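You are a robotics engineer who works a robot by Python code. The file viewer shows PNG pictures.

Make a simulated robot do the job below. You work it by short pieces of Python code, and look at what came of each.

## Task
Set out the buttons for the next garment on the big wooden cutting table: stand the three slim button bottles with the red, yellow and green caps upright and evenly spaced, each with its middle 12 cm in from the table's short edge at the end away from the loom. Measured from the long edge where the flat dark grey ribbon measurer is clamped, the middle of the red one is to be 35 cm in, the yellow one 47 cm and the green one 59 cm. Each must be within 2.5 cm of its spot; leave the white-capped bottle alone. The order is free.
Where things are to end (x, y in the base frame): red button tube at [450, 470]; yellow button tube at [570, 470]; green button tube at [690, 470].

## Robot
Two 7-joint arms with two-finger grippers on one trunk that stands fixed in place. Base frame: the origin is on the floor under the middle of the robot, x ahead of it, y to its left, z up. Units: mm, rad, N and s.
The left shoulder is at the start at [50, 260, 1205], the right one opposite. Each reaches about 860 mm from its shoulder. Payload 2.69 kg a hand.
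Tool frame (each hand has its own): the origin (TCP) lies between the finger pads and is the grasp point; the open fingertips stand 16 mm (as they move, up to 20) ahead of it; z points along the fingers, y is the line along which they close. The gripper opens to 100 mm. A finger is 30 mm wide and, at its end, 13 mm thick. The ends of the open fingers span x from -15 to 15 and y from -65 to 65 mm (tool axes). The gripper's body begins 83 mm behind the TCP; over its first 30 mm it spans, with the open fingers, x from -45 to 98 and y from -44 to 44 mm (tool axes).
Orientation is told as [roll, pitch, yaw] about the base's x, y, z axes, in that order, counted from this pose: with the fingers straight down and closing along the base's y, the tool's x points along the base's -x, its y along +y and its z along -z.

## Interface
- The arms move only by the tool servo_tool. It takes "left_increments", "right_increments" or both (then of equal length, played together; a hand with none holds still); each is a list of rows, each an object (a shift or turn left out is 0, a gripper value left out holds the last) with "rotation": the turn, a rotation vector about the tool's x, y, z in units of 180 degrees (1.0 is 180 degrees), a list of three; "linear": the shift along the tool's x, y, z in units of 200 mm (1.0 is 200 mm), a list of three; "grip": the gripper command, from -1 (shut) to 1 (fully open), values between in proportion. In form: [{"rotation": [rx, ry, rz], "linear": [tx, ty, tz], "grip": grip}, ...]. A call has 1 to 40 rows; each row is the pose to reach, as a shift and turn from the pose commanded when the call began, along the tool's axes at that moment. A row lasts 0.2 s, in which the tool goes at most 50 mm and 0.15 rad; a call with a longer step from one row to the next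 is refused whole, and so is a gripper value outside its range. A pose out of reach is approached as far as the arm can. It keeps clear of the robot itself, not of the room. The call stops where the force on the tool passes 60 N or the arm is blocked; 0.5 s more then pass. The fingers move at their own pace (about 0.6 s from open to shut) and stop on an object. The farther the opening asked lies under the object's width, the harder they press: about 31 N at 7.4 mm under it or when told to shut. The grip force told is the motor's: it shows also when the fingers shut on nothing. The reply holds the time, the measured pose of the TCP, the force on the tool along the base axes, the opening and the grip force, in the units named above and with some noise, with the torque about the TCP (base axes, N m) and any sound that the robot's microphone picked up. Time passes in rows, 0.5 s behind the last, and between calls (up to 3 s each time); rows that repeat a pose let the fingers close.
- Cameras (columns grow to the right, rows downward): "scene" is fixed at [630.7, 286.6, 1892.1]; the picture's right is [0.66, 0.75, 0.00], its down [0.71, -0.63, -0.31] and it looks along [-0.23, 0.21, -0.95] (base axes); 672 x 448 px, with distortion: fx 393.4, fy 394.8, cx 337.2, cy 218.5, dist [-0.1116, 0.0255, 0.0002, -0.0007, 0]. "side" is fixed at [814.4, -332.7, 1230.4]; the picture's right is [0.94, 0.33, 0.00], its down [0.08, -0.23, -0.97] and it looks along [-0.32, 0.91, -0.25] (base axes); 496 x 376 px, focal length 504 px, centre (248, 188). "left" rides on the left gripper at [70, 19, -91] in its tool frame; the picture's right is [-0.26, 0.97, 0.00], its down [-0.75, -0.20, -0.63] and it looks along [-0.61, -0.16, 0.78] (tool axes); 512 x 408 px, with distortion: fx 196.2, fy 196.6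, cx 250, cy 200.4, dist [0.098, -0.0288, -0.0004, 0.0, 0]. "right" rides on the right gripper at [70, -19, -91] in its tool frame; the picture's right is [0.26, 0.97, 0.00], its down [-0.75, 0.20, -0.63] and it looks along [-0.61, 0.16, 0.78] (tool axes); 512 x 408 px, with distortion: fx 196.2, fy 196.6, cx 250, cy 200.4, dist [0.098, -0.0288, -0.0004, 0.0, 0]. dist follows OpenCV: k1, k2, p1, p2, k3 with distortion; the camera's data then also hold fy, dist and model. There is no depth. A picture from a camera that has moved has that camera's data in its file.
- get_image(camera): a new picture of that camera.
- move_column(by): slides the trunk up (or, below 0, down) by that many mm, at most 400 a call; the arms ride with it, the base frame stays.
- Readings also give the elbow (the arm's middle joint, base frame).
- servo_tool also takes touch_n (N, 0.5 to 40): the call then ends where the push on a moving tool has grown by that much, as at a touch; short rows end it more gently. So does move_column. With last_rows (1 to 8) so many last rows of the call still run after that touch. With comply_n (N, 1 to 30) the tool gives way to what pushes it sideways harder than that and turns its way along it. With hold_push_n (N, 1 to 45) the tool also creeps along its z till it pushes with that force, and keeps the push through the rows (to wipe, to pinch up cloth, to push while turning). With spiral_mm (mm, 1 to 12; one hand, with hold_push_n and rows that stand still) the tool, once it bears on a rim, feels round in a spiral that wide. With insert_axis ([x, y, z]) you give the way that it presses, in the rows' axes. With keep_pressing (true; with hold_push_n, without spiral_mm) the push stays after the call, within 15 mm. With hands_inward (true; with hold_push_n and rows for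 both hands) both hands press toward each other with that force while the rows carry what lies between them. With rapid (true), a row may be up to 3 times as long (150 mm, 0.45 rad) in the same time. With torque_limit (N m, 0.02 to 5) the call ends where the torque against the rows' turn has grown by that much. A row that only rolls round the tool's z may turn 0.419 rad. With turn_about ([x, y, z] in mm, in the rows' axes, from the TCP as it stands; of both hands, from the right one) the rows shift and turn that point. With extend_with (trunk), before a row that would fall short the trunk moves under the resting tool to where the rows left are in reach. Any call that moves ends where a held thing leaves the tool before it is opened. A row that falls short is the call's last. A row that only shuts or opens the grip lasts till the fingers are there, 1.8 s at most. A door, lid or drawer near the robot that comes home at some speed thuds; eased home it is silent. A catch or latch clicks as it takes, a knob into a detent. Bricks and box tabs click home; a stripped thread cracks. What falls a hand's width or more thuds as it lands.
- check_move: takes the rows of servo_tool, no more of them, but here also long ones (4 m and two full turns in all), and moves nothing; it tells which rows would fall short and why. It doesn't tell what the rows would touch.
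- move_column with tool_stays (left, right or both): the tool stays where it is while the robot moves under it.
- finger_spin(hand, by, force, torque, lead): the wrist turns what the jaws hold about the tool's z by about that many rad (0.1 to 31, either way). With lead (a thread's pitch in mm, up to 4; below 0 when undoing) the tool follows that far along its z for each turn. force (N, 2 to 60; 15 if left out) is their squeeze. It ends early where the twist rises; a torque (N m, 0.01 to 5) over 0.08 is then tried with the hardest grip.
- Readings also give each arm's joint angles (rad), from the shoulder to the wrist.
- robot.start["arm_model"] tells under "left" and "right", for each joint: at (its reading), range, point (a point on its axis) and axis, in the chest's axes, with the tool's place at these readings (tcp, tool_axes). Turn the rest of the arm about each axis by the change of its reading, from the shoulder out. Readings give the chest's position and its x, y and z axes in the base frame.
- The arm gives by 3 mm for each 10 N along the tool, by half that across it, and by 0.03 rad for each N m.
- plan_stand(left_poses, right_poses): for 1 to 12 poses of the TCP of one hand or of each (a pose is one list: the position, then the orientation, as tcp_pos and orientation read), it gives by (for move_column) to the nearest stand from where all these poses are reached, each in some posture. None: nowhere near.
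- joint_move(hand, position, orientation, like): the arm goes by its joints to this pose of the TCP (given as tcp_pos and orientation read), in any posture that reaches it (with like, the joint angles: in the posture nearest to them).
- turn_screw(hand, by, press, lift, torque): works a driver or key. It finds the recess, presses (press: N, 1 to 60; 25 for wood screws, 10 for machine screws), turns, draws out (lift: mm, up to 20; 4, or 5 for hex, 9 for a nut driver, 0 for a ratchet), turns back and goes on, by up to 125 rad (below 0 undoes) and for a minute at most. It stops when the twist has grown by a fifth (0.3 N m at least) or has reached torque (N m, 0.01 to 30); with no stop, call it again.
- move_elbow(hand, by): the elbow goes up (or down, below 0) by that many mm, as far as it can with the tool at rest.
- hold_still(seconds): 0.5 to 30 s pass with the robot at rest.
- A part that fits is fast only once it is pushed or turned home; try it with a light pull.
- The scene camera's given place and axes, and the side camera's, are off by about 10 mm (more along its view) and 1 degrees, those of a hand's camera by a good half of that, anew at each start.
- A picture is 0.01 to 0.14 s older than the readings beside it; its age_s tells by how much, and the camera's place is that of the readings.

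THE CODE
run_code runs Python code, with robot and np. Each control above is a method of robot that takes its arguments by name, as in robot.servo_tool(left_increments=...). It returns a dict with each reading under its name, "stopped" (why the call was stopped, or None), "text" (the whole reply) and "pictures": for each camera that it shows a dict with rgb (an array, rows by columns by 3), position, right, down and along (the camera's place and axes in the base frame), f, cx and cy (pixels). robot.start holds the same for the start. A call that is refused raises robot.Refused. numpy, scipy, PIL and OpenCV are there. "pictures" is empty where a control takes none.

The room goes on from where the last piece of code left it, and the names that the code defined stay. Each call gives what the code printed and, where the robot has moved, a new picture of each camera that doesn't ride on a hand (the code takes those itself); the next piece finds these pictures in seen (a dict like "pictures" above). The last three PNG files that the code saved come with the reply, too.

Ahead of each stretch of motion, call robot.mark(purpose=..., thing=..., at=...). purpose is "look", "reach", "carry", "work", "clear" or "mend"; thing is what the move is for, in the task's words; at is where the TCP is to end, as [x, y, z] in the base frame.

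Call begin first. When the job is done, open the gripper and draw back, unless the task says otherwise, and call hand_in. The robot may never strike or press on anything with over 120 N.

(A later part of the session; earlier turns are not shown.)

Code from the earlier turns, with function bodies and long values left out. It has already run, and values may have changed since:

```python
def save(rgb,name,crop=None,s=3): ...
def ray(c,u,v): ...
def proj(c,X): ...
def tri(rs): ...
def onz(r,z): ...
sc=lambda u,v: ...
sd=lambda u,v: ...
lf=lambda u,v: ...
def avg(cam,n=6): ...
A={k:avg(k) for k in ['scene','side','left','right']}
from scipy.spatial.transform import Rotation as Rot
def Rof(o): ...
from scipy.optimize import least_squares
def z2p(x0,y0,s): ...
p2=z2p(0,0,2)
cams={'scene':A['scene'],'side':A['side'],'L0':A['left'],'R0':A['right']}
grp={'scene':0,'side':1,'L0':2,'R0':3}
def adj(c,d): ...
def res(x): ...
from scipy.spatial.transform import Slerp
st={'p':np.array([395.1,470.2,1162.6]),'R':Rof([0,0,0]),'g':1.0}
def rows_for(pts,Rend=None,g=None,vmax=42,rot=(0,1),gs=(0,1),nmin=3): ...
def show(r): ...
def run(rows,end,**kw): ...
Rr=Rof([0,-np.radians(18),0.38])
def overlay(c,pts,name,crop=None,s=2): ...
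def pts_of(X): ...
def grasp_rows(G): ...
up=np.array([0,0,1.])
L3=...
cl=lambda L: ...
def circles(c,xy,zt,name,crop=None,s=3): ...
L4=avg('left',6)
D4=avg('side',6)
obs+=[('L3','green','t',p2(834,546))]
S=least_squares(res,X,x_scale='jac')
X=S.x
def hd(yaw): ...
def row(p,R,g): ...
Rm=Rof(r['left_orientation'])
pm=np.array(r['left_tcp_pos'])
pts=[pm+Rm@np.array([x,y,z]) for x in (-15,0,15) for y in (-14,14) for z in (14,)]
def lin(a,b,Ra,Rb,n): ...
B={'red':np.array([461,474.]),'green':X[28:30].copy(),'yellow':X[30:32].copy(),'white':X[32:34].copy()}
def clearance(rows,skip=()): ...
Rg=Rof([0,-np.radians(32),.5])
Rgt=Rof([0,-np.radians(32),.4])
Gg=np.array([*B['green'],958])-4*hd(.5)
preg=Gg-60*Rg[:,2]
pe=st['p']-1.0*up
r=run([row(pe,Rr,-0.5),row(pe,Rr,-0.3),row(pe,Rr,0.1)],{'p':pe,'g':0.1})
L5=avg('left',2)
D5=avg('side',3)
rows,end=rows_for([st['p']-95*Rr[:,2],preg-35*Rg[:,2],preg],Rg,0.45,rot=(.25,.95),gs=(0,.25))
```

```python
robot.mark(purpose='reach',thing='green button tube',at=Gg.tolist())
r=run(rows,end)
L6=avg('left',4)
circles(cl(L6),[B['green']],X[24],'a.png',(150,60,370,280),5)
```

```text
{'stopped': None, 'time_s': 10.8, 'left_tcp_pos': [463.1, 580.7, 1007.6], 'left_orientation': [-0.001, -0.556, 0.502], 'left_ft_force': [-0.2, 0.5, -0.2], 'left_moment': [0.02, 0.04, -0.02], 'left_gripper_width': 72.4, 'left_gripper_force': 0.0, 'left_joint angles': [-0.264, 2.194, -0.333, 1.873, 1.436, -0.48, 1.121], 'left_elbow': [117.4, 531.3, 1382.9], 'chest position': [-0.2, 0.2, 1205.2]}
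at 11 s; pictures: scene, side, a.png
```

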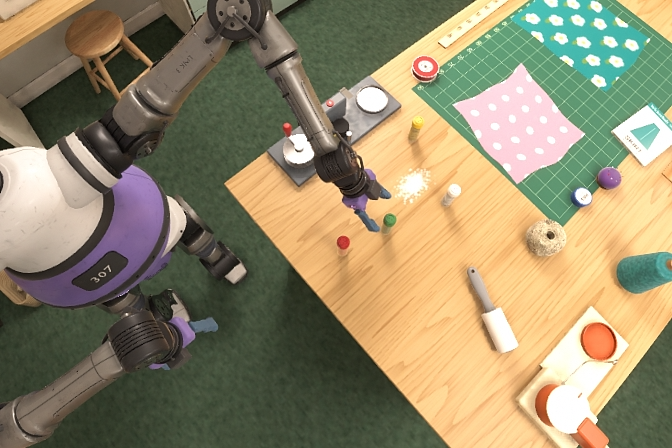

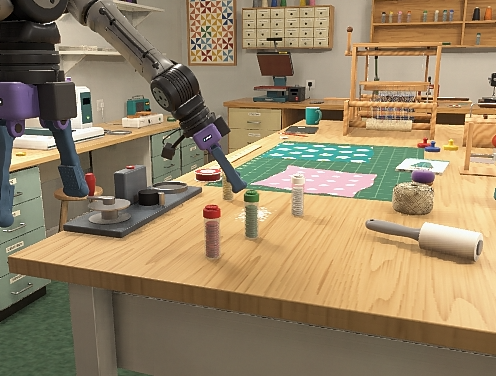

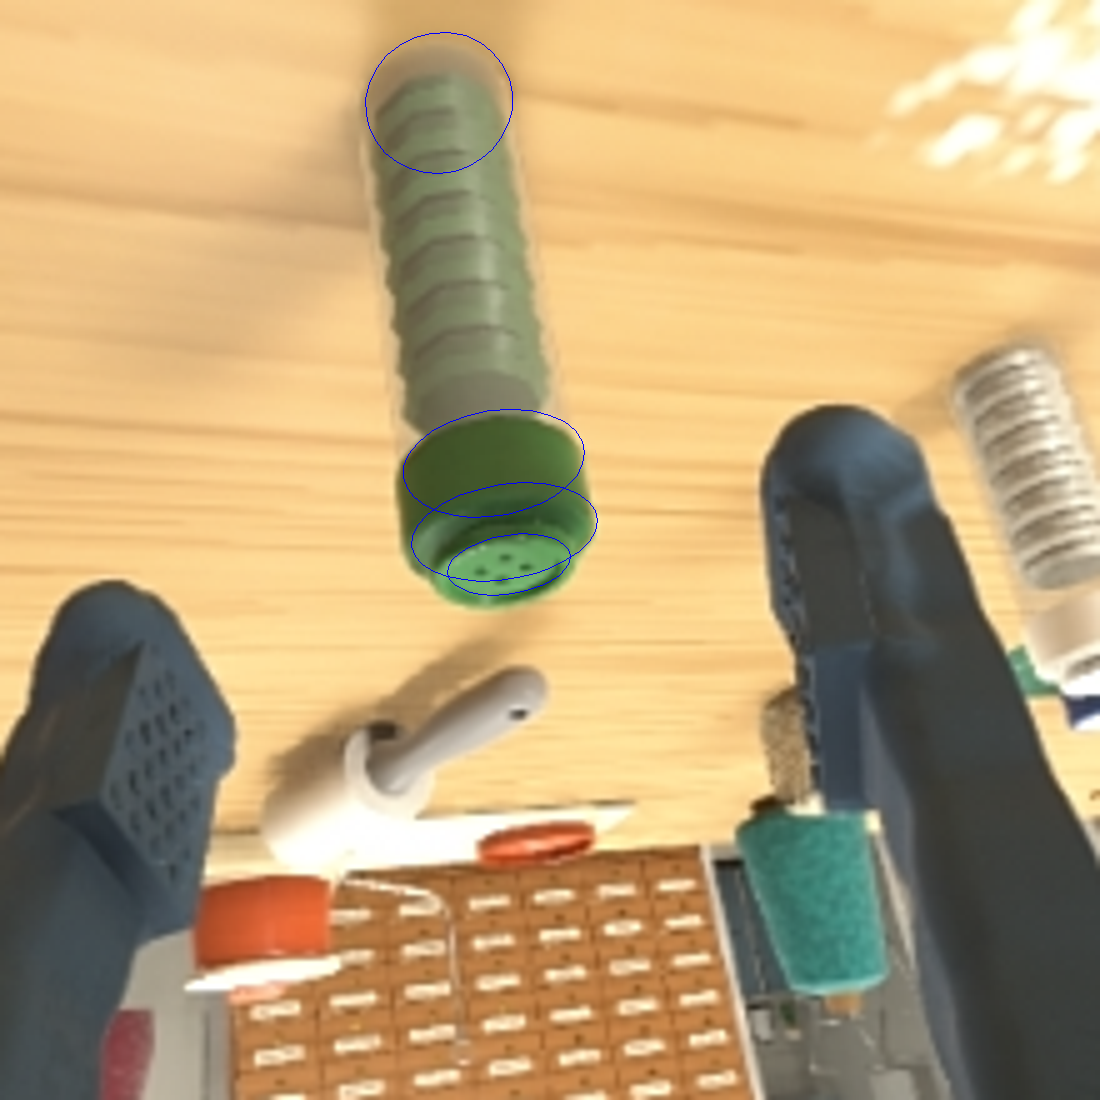

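```python
Gg=np.array([*B['green'],959])-4*hd(.5)-0.6*Rg[:,1]
def grasp_rows(G,gf=-0.52):
    rows,end=rows_for([G],None,0.05,vmax=30)
    for g in (-0.25,gf): rows.append({**rows[-1],'grip':g})
    end['g']=gf
    return rows,end
robot.mark(purpose='reach',thing='green button tube',at=Gg.tolist())
rows,end=grasp_rows(Gg)
print(clearance(rows,('green',)))
r=run(rows,end); rg=r
L7=avg('left',3); D7=avg('side',3)
circles(cl(L7),[B['green']],X[24],'a.png',(150,40,370,280),4)
circles(adj(D7,X[6:12]),[B['green']],X[24],'b.png',(160,140,300,270),7)
```

```text
{'red': 41.6, 'yellow': 229.4, 'white': 130.8}
{'stopped': None, 'time_s': 12.9, 'left_tcp_pos': [491.9, 594.2, 959.2], 'left_orientation': [0.004, -0.563, 0.499], 'left_ft_force': [-0.1, 0.0, -0.5], 'left_mean force': [-0.25, -0.05, -0.07], 'left_moment': [0.01, 0.02, 0.01], 'left_gripper_width': 30.0, 'left_gripper_force': 17.7, 'left_joint angles': [-0.532, 2.112, -0.148, 1.728, 1.321, -0.456, 1.183], 'left_elbow': [152.3, 547.1, 1341.2], 'chest position': [-0.1, 0.5, 1205.2]}
at 13 s; pictures: scene, side, a.png, b.png
```

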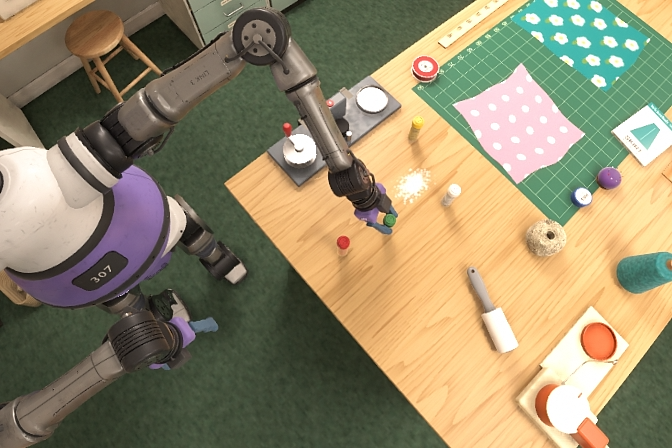

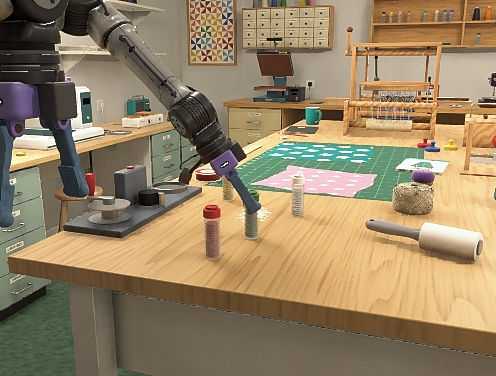

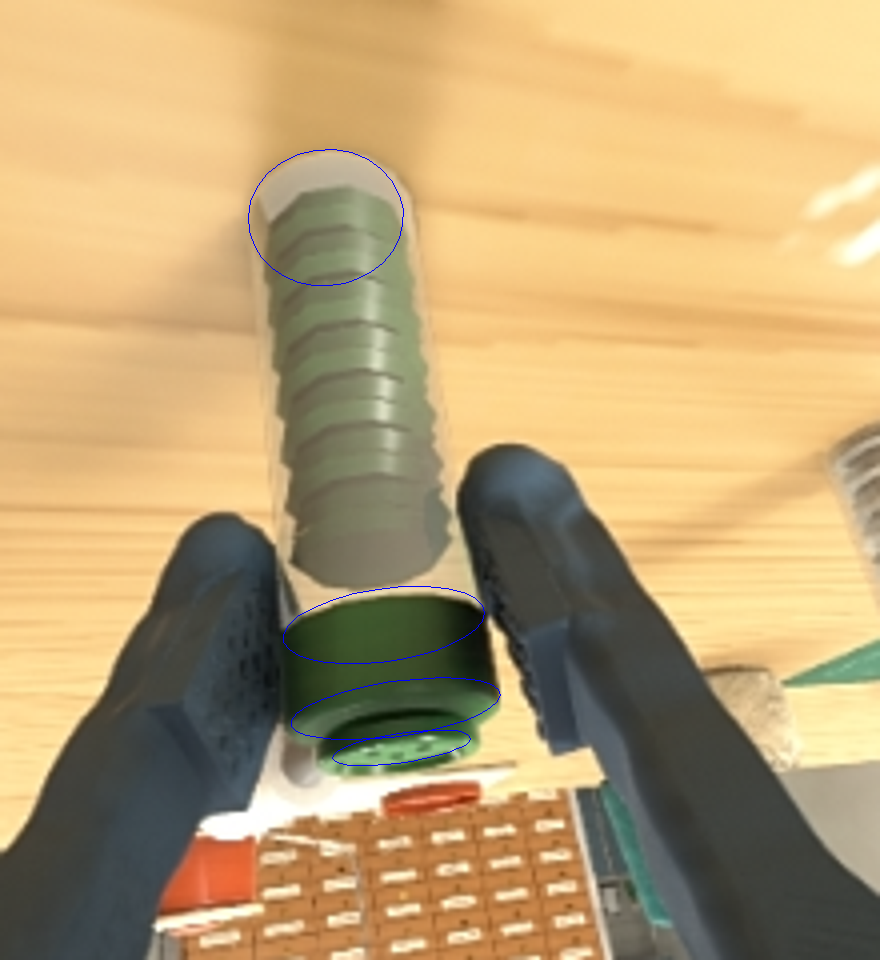

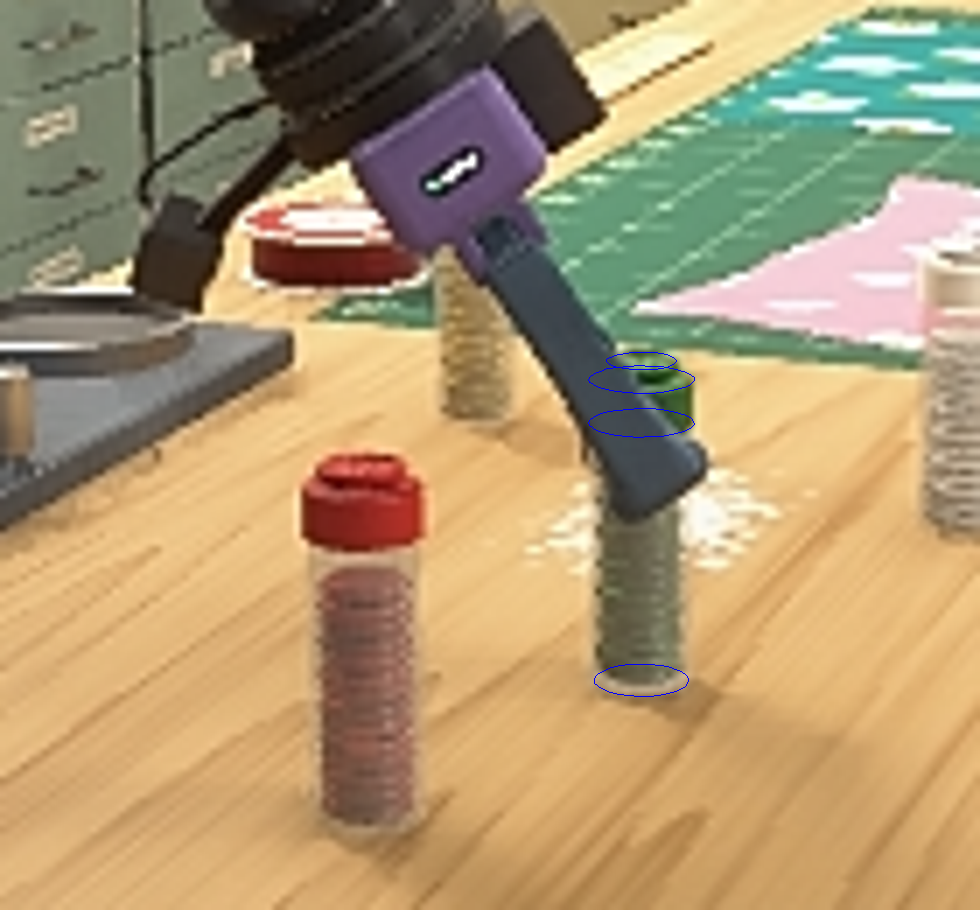

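```python
Tg=np.array([690,470,959.])-4*hd(.4)
robot.mark(purpose='carry',thing='green button tube',at=Tg.tolist())
rows,end=rows_for([Gg+22*up,Gg+32*up+[10,-3,0]],None,None,vmax=30)
r=run(rows,end)
L8=avg('left',3); D8=avg('side',3)
save(np.hstack([x['rgb'][60:260,170:330] for x in (L7,L8)]),'a.png',None,4)
save(np.hstack([x['rgb'][150:260,210:290] for x in (D7,D8)]),'b.png',None,8)
```

```text
{'stopped': None, 'time_s': 13.9, 'left_tcp_pos': [501.8, 593.3, 990.0], 'left_orientation': [0.005, -0.56, 0.5], 'left_ft_force': [-0.4, -0.1, -0.1], 'left_moment': [0.02, 0.02, 0.03], 'left_gripper_width': 30.0, 'left_gripper_force': 18.2, 'left_joint angles': [-0.478, 2.157, -0.147, 1.719, 1.47, -0.489, 1.072], 'left_elbow': [149.9, 537.2, 1356.7], 'chest position': [-0.0, 0.3, 1205.5]}
at 14 s; pictures: scene, side, a.png, b.png
```

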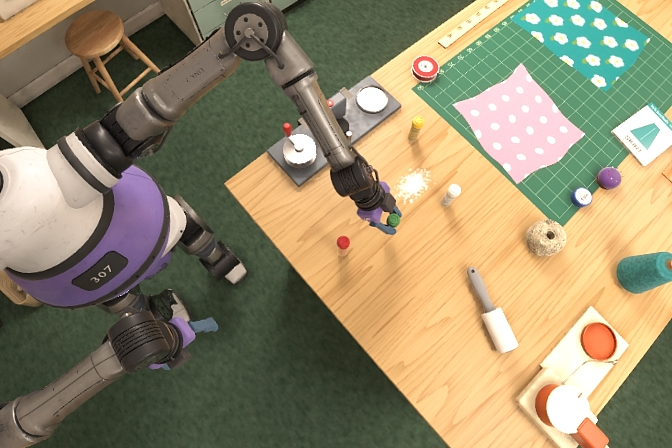

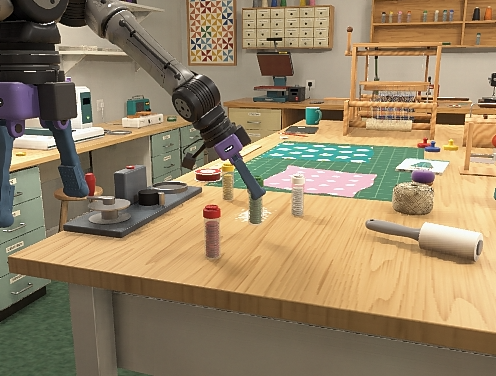

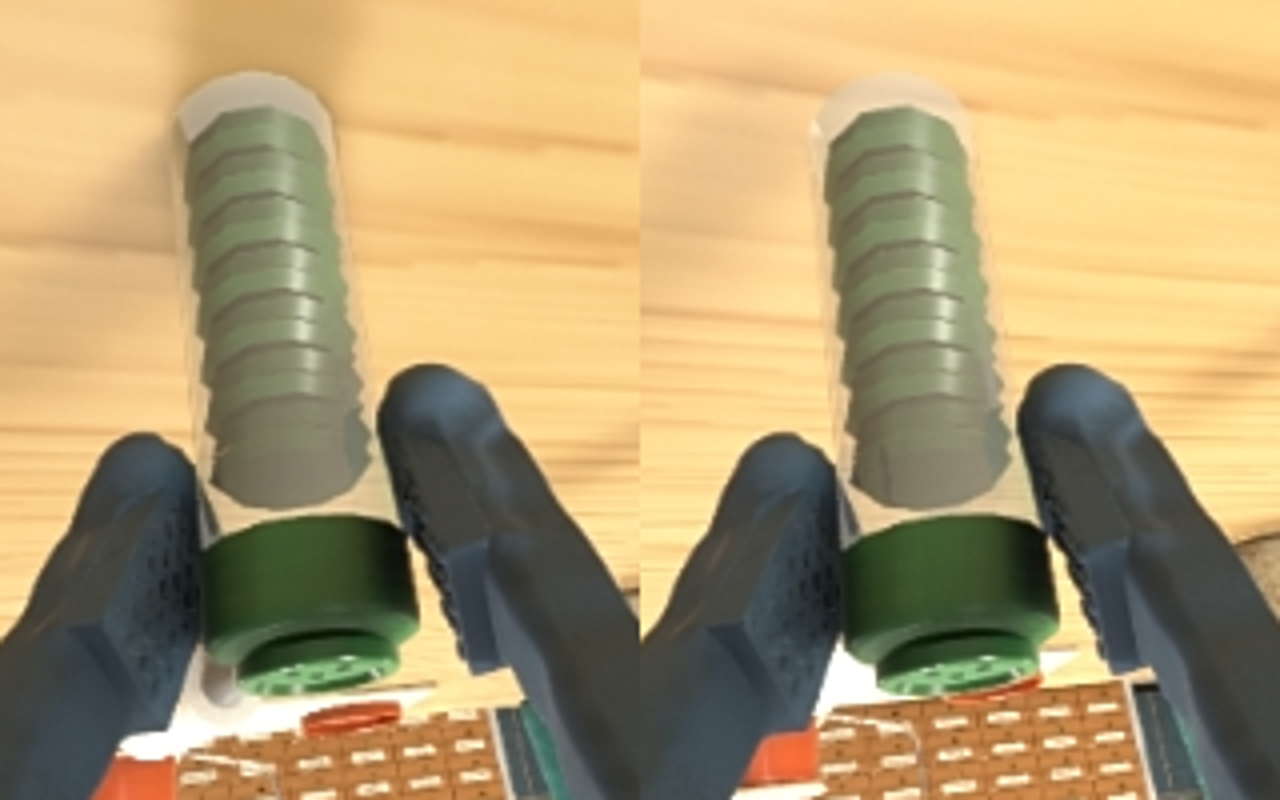

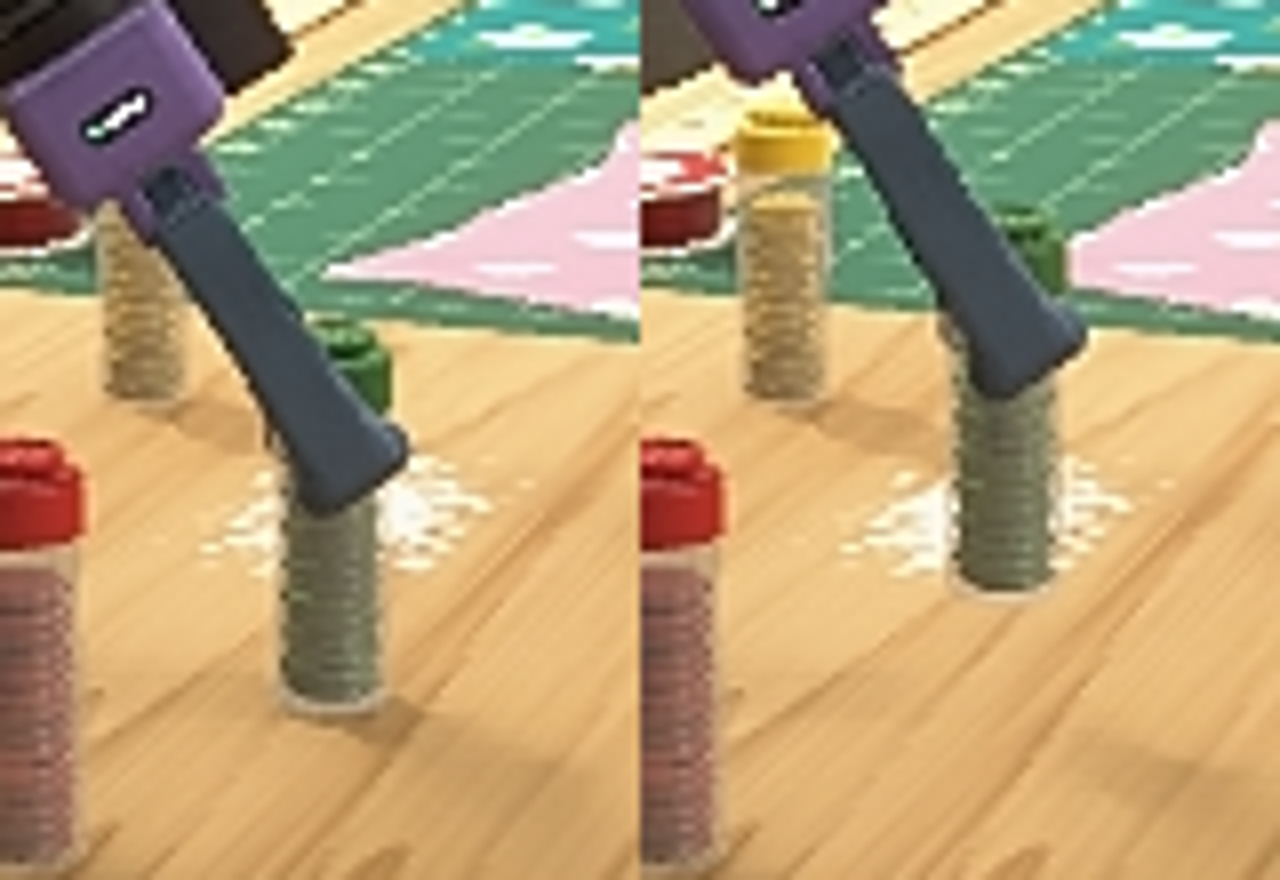

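```python
rows,end=rows_for([[610,575,1003],Tg+42*up,Tg+7*up],Rgt,None,vmax=32)
ck=robot.check_move(left_increments=rows+[row(Tg-3*up,Rgt,st['g'])]); print(clearance(rows,('green',)),ck['text'])
if 'every row' in ck['text']:
    r=run(rows,end)
    L9=avg('left',3); D9=avg('side',3)
    save(np.hstack([x['rgb'][60:260,170:330] for x in (L8,L9)]),'a.png',None,4)
    circles(adj(D9,X[6:12]),[[690,470]],X[24],'b.png',(270,160,400,290),7)
```

```text
{'red': 38.7, 'yellow': 258.1, 'white': 140.3} every row is in reach
{'stopped': None, 'time_s': 16.8, 'left_tcp_pos': [685.2, 467.9, 965.1], 'left_orientation': [-0.005, -0.557, 0.404], 'left_ft_force': [-0.2, 0.1, 1.1], 'left_moment': [-0.02, 0.02, 0.02], 'left_gripper_width': 30.0, 'left_gripper_force': 17.6, 'left_joint angles': [-1.157, 2.519, 0.459, 1.169, 1.82, -0.571, 0.894], 'left_elbow': [308.5, 446.6, 1299.9], 'chest position': [-0.1, 0.4, 1204.7]}
at 17 s; pictures: scene, side, a.png, b.png
```

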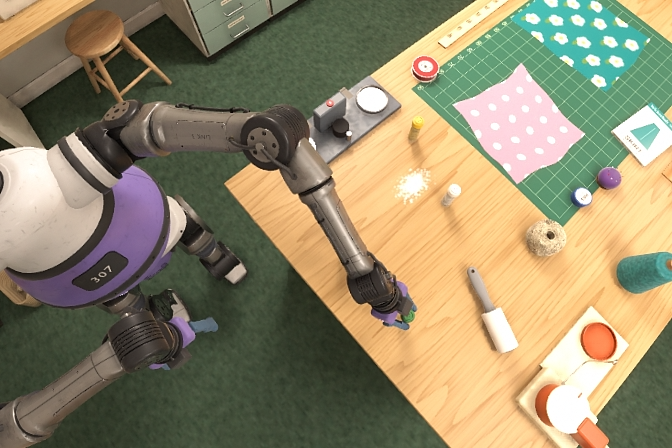

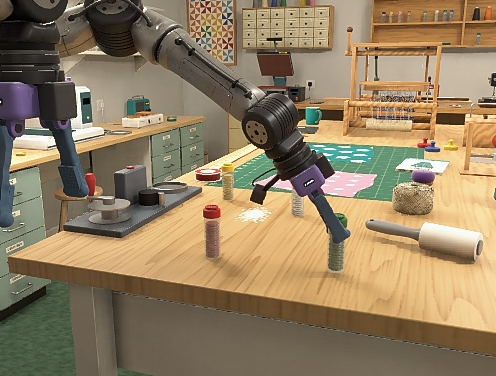

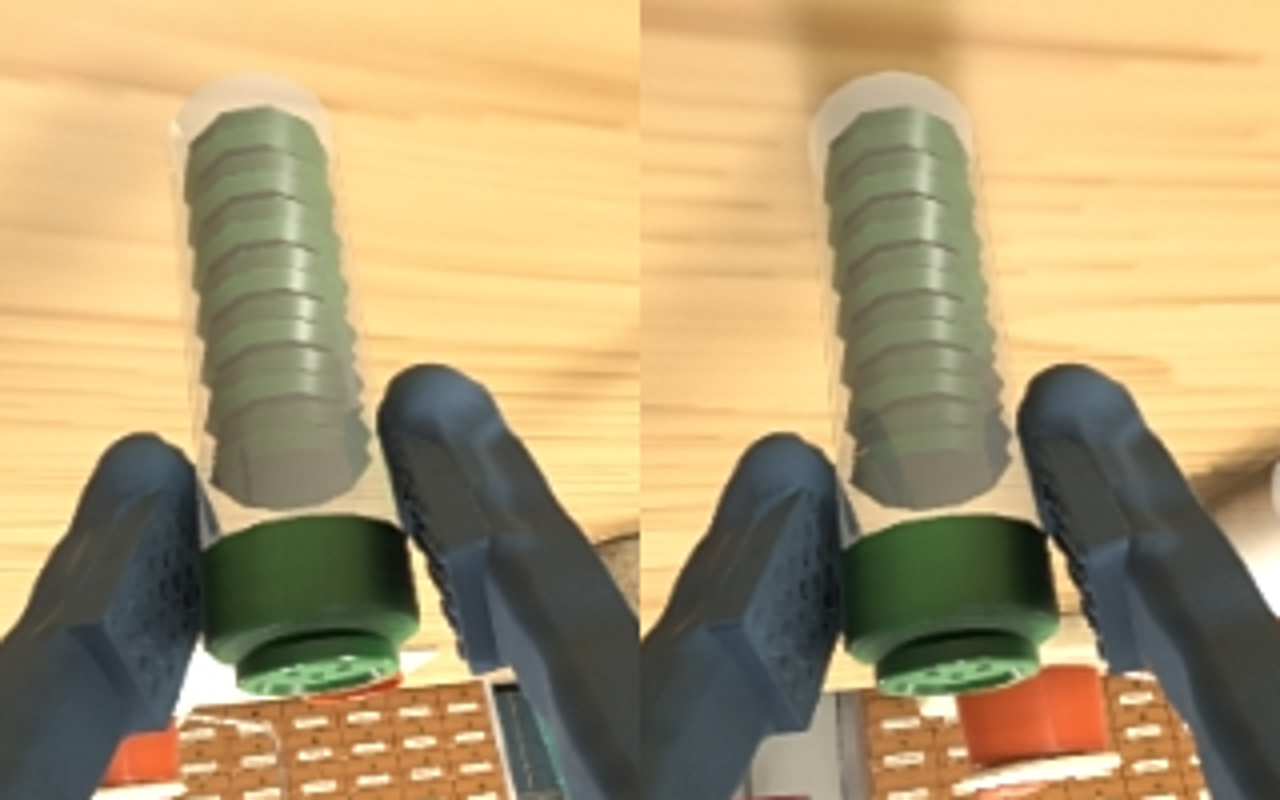

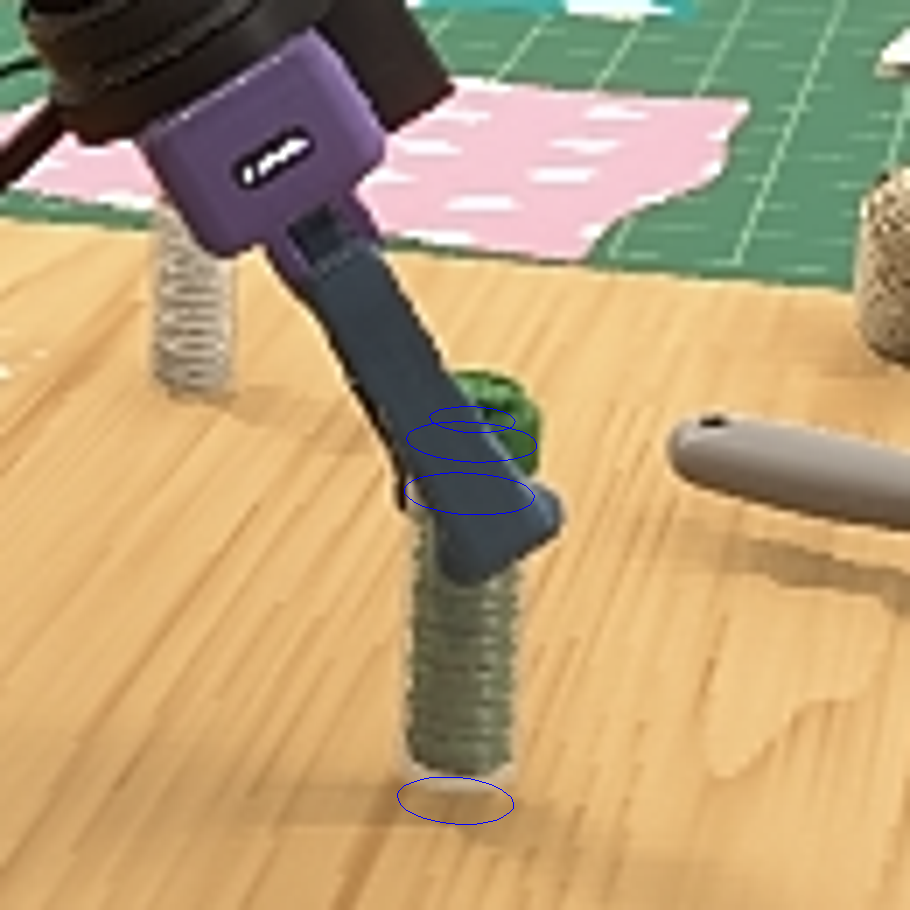

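```python
p0=st['p'].copy()
rows=[row(p0-d*up,st['R'],st['g']) for d in (3,5,6.5,7.5,8.5)]
r=run(rows,{'p':p0-8.5*up},touch_n=2.0)
L10=avg('left',3); D10=avg('side',3)
save(np.hstack([x['rgb'][60:260,170:330] for x in (L9,L10)]),'a.png',None,4)
circles(adj(D10,X[6:12]),[[690,470]],X[24],'b.png',(270,160,400,290),7)
```

```text
{'stopped': "stopped in row 5 (left hand): the force on the tool changed by as much as was asked; the commanded pose now lies on the row's line, as far along as the tool got", 'time_s': 18.4, 'left_tcp_pos': [686.0, 468.0, 957.5], 'left_orientation': [-0.006, -0.557, 0.405], 'left_ft_force': [0.6, 0.6, 0.7], 'left_moment': [0.03, 0.0, -0.05], 'left_gripper_width': 30.0, 'left_gripper_force': 17.8, 'left_joint angles': [-1.159, 2.545, 0.408, 1.164, 1.868, -0.532, 0.887], 'left_elbow': [311.6, 438.1, 1296.7], 'chest position': [-1.1, -0.2, 1204.3]}
time_s: 18.4
left_tcp_pos: [686.0, 468.0, 957.5]
left_orientation: [-0.006, -0.557, 0.405]
left_ft_force: [0.6, 0.6, 0.7]
left_moment: [0.03, 0.0, -0.05]
left_gripper_width: 30.0
left_gripper_force: 17.8
left_joint angles: [-1.159, 2.545, 0.408, 1.164, 1.868, -0.532, 0.887]
left_elbow: [311.6, 438.1, 1296.7]
right_tcp_pos: [437.2, 82.0, 1093.6]
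right_orientation: [-0.001, 0.0, -0.002]
right_ft_force: [-0.4, -0.3, -0.3]
right_moment: [-0.02, 0.0, 0.02]
right_gripper_width: 99.9
right_gripper_force: 0.0
right_joint angles: [1.639, -0.047, -1.363, 1.386, -1.541, 1.784, -1.698]
right_elbow: [379.7, -226.2, 1229.6]
left joints allow a turn about the tool's z of: [3.84, -2.094]
trunk travel left (down, up): [-262.0, 60.0]
chest position: [-1.1, -0.2, 1204.3]
chest axes: [[1.0, 0.0, 0.0], [0.0, 1.0, 0.0], [0.0, 0.0, 1.0]]
stopped in row 5 (left hand): the force on the tool changed by as much as was asked; the commanded pose now lies on the row's line, as far along as the tool got
at 18 s; pictures: scene, side, a.png, b.png
```

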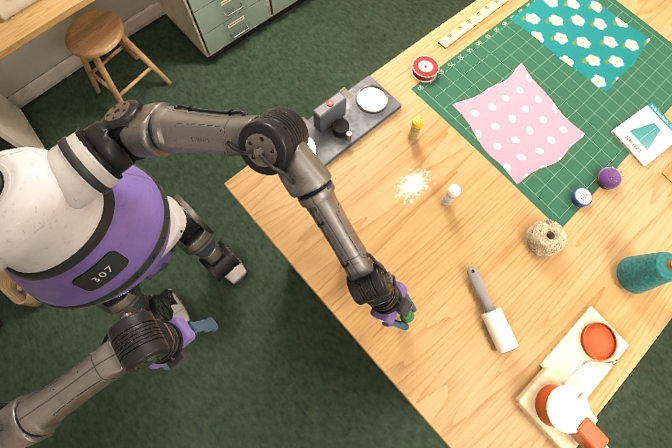

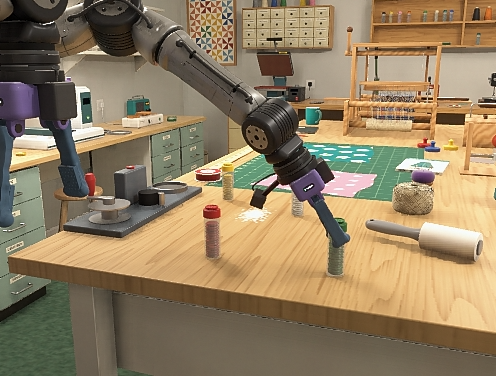

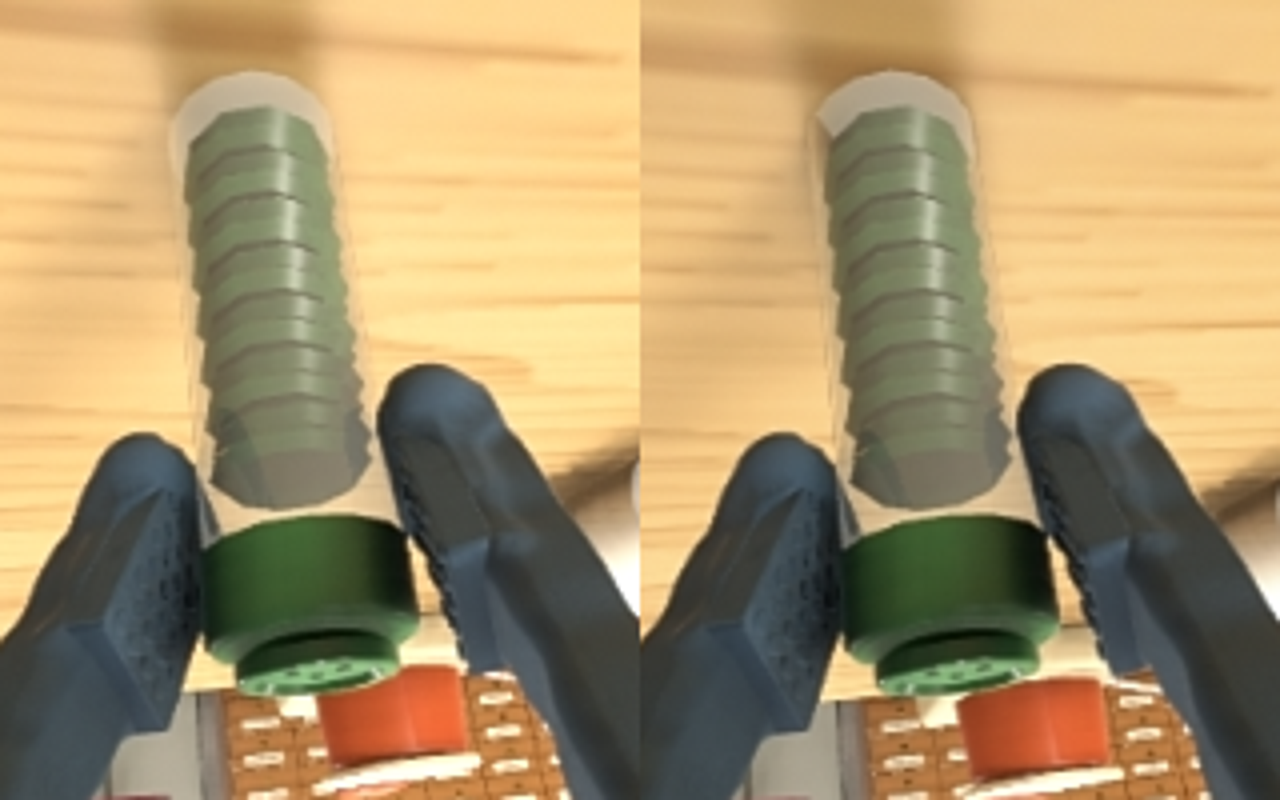

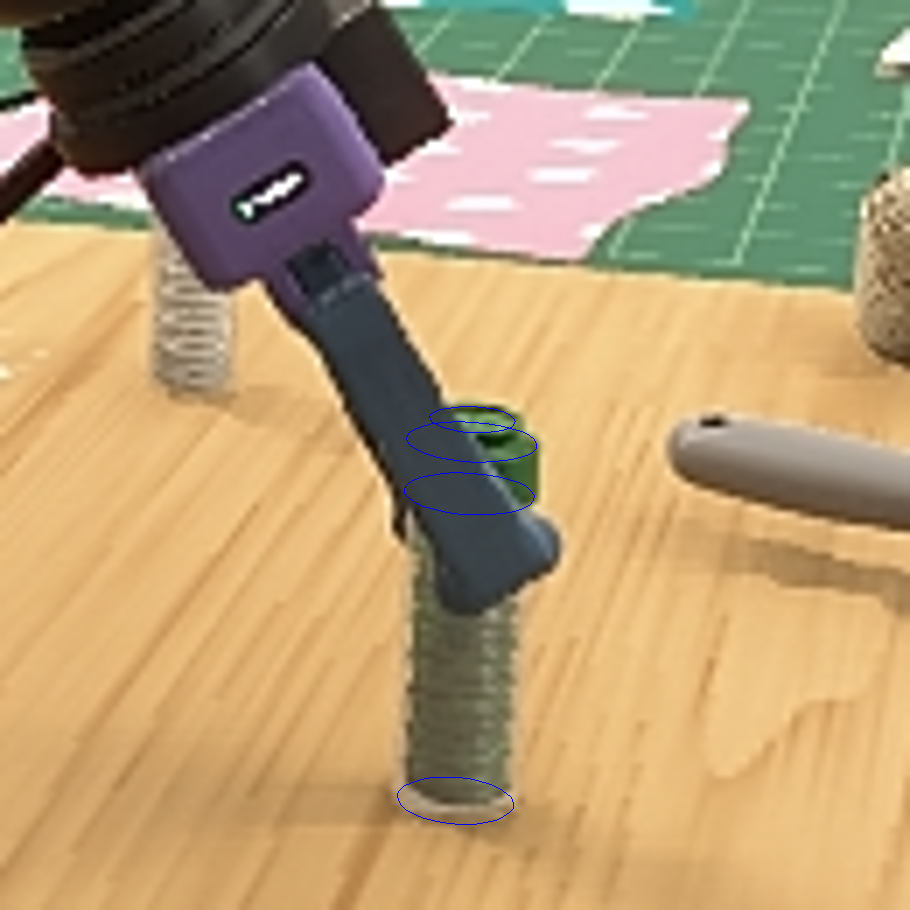

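```python
st['p']=np.array([Tg[0],Tg[1],957.8]); B['green']=np.array([690,470.])
Ry=Rof([0,-np.radians(30),1.05]); Ryt=Rof([0,-np.radians(30),.9])
Gy=np.array([*B['yellow'],959])-4*hd(1.05); prey=Gy-60*Ry[:,2]; Ty=np.array([573,470.5,959.])-4*hd(.9)
g0=st['g']; st['g']=0.1
rows,end=rows_for([st['p']-125*Rgt[:,2],[430,620,1085],prey-65*Ry[:,2],prey],Ry,0.45,vmax=46,rot=(.15,.9),gs=(0,.12))
st['g']=g0
print(len(rows),clearance(rows))
extra=lin(prey,Gy,Ry,Ry,2)+lin(Gy,Gy+40*up,Ry,Ry,1)+lin(Gy+40*up,Ty+40*up,Ry,Ryt,8)+lin(Ty+40*up,Ty-4*up,Ryt,Ryt,2)
print(robot.check_move(left_increments=rows+extra)['text'])
```

```text
20 {'red': 65.8, 'green': 12.8, 'yellow': 33.6, 'white': 155.6}
every row is in reach
at 18 s; pictures: scene, side
```

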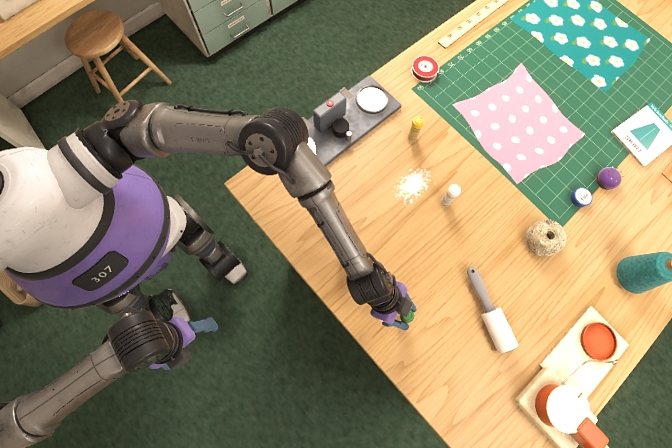

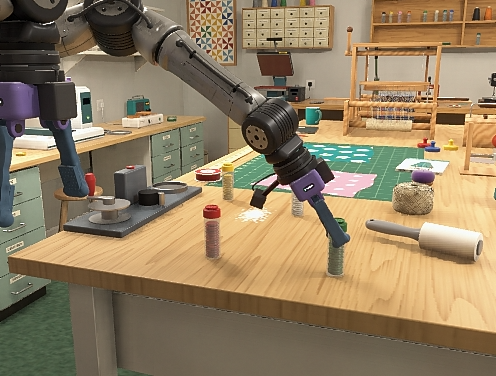

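```python
robot.mark(purpose='clear',thing='green button tube',at=(st['p']-80*Rgt[:,2]).tolist())
pe=st['p'].copy()
r=run([row(pe,Rgt,-0.33),row(pe,Rgt,0.1)],{'g':0.1})
robot.mark(purpose='reach',thing='yellow button tube',at=Gy.tolist())
r=run(rows,end)
L11=avg('left',4)
circles(cl(L11),[B['yellow']],X[24],'a.png',(150,50,370,270),5)
```

```text
{'stopped': None, 'time_s': 19.4, 'left_tcp_pos': [686.0, 468.0, 957.5], 'left_orientation': [-0.006, -0.557, 0.404], 'left_ft_force': [-0.3, -0.1, 0.8], 'left_mean force': [0.01, 0.22, 0.0], 'left_moment': [0.01, 0.02, -0.04], 'left_gripper_width': 55.2, 'left_gripper_force': 0.1, 'left_joint angles': [-1.159, 2.545, 0.41, 1.164, 1.868, -0.534, 0.887], 'left_elbow': [311.6, 438.1, 1296.7], 'chest position': [-1.1, -0.2, 1204.3]}
{'stopped': None, 'time_s': 23.9, 'left_tcp_pos': [327.6, 822.1, 1010.7], 'left_orientation': [0.001, -0.522, 1.049], 'left_ft_force': [0.6, -0.1, -0.7], 'left_moment': [-0.01, 0.0, -0.02], 'left_gripper_width': 72.9, 'left_gripper_force': 0.0, 'left_joint angles': [0.344, 1.944, -0.892, 1.389, 1.658, -0.74, 0.777], 'left_elbow': [25.4, 573.6, 1311.6], 'chest position': [-1.0, -0.2, 1203.9]}
at 24 s; pictures: scene, side, a.png
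```

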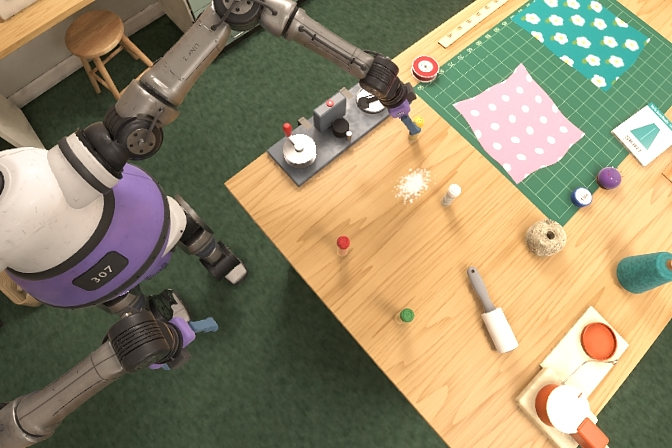

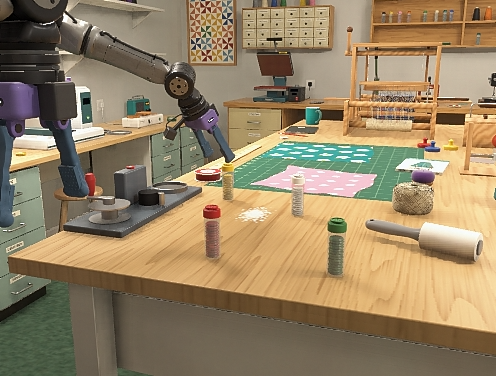

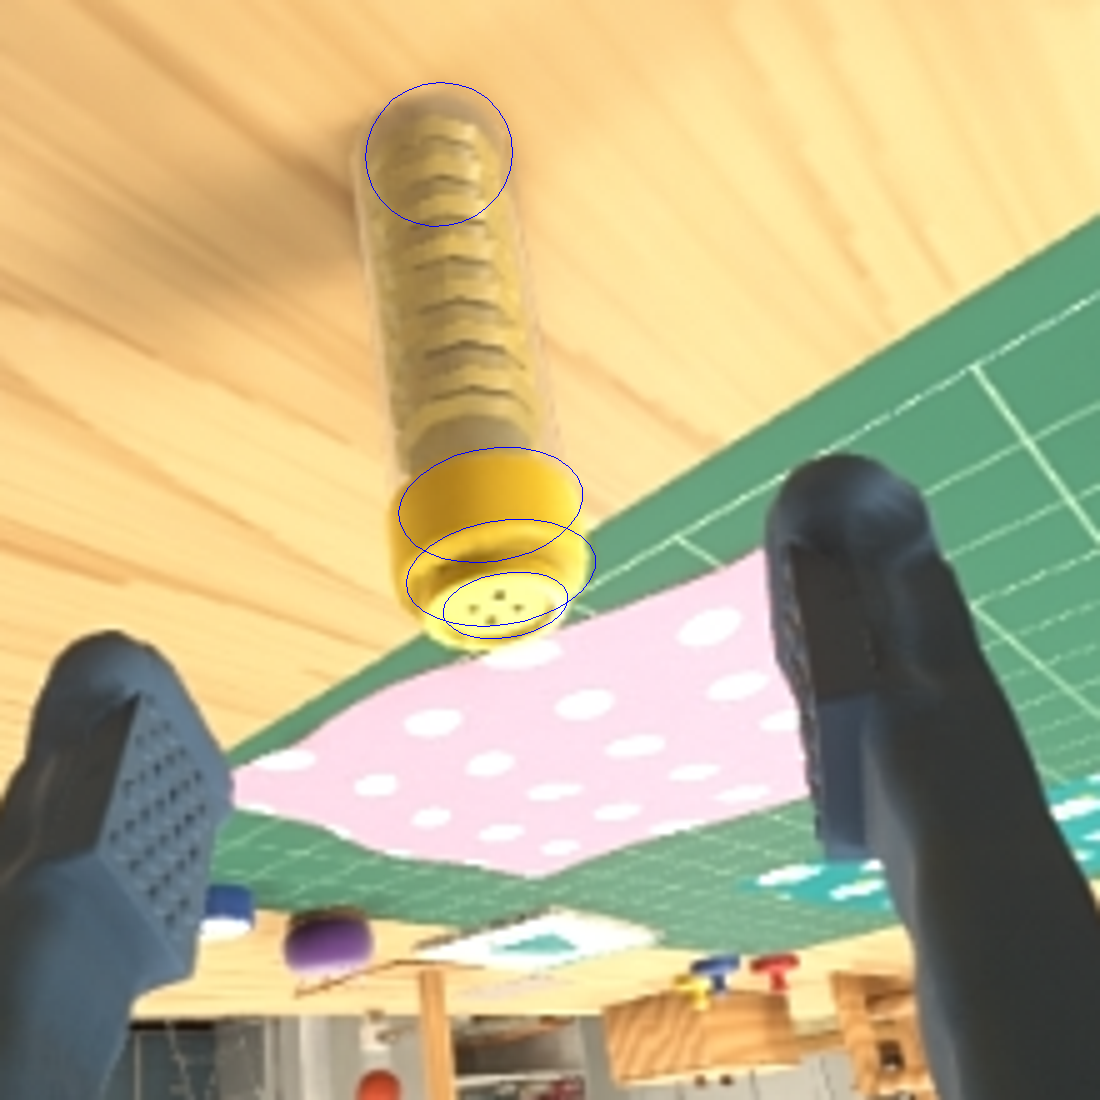

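```python
Gy=np.array([*B['yellow'],959])-4*hd(1.05)-1.2*Ry[:,1]
robot.mark(purpose='reach',thing='yellow button tube',at=Gy.tolist())
rows,end=grasp_rows(Gy)
r=run(rows,end); rg=r
L12=avg('left',3); D12=avg('side',3)
save(np.hstack([x['rgb'][60:260,170:330] for x in (L7,L12)]),'a.png',None,4)
circles(adj(D12,X[6:12]),[B['yellow']],X[24],'b.png',(160,100,280,220),7)
rows,end=rows_for([Gy+55*up,[490,650,1020],Ty+55*up,Ty+6*up],Ryt,None,vmax=38,rot=(.15,.85))
print(len(rows),clearance(rows,('yellow',)),robot.check_move(left_increments=rows+[row(Ty-4*up,Ryt,st['g'])])['text'])
pp=np.array([st['p']+st['R']@np.array(x['linear'])*200 for x in rows])
print({n:np.linalg.norm(pp[:,:2]-q,axis=1).min().round() for n,q in B.items()})
```

```text
{'stopped': None, 'time_s': 26.2, 'left_tcp_pos': [342.6, 844.8, 958.9], 'left_orientation': [-0.002, -0.522, 1.052], 'left_ft_force': [-0.1, 0.7, 0.0], 'left_mean force': [-0.14, -0.13, -0.13], 'left_moment': [0.03, -0.01, 0.04], 'left_gripper_width': 29.5, 'left_gripper_force': 18.0, 'left_joint angles': [0.307, 1.772, -0.84, 1.218, 1.59, -0.728, 0.73], 'left_elbow': [46.5, 588.9, 1255.9], 'chest position': [-1.1, -0.2, 1203.9]}
20 {'red': 50.8, 'green': 68.6, 'white': 84.5} every row is in reach
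{'red': np.float64(98.0), 'green': np.float64(120.0), 'yellow': np.float64(4.0), 'white': np.float64(125.0)}
at 26 s; pictures: scene, side, a.png, b.png
```

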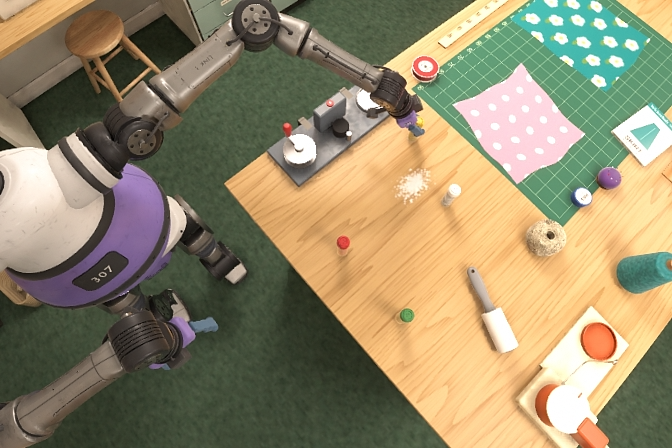

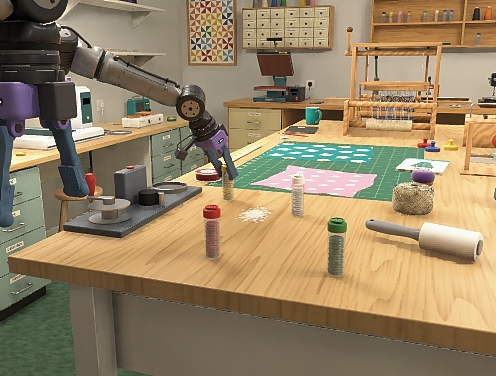

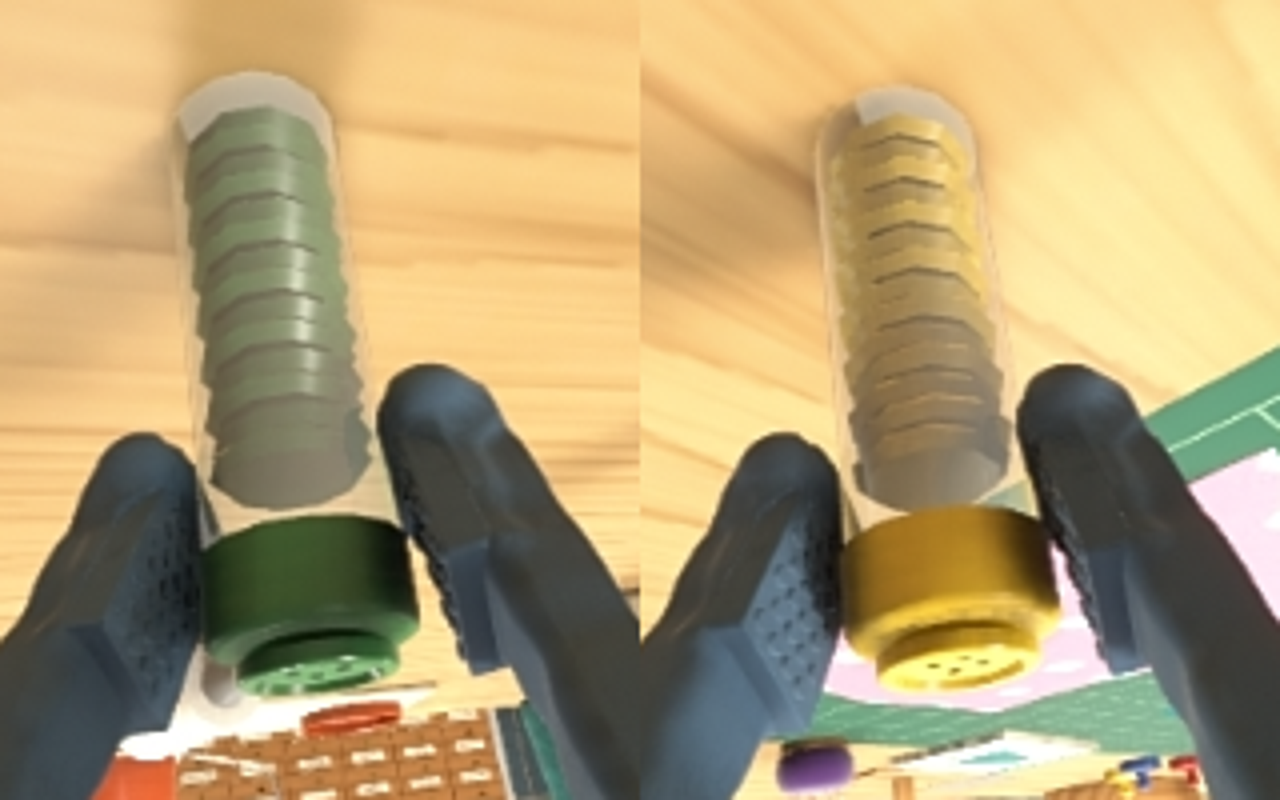

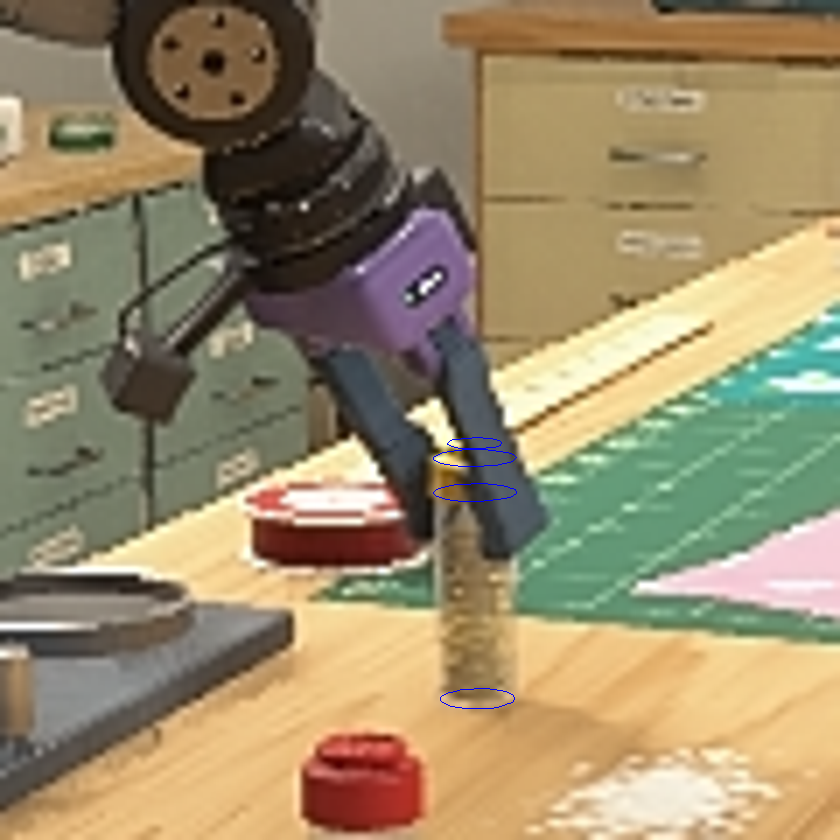

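```python
robot.mark(purpose='carry',thing='yellow button tube',at=Ty.tolist())
r=run(rows,end)
L13=avg('left',3); D13=avg('side',3)
save(np.hstack([x['rgb'][60:260,170:330] for x in (L12,L13)]),'a.png',None,4)
circles(adj(D13,X[6:12]),[[461,474],[573,470.5],[690,470]],X[24],'b.png',(185,150,365,290),7)
```

```text
{'stopped': None, 'time_s': 30.6, 'left_tcp_pos': [568.7, 465.0, 964.9], 'left_orientation': [-0.005, -0.527, 0.904], 'left_ft_force': [-0.1, -0.3, -1.2], 'left_moment': [0.0, -0.02, -0.03], 'left_gripper_width': 29.5, 'left_gripper_force': 18.1, 'left_joint angles': [0.749, 0.826, -0.543, 1.623, 0.522, -1.738, 1.196], 'left_elbow': [219.0, 494.2, 1047.0], 'chest position': [-1.1, -0.2, 1204.8]}
at 31 s; pictures: scene, side, a.png, b.png
```

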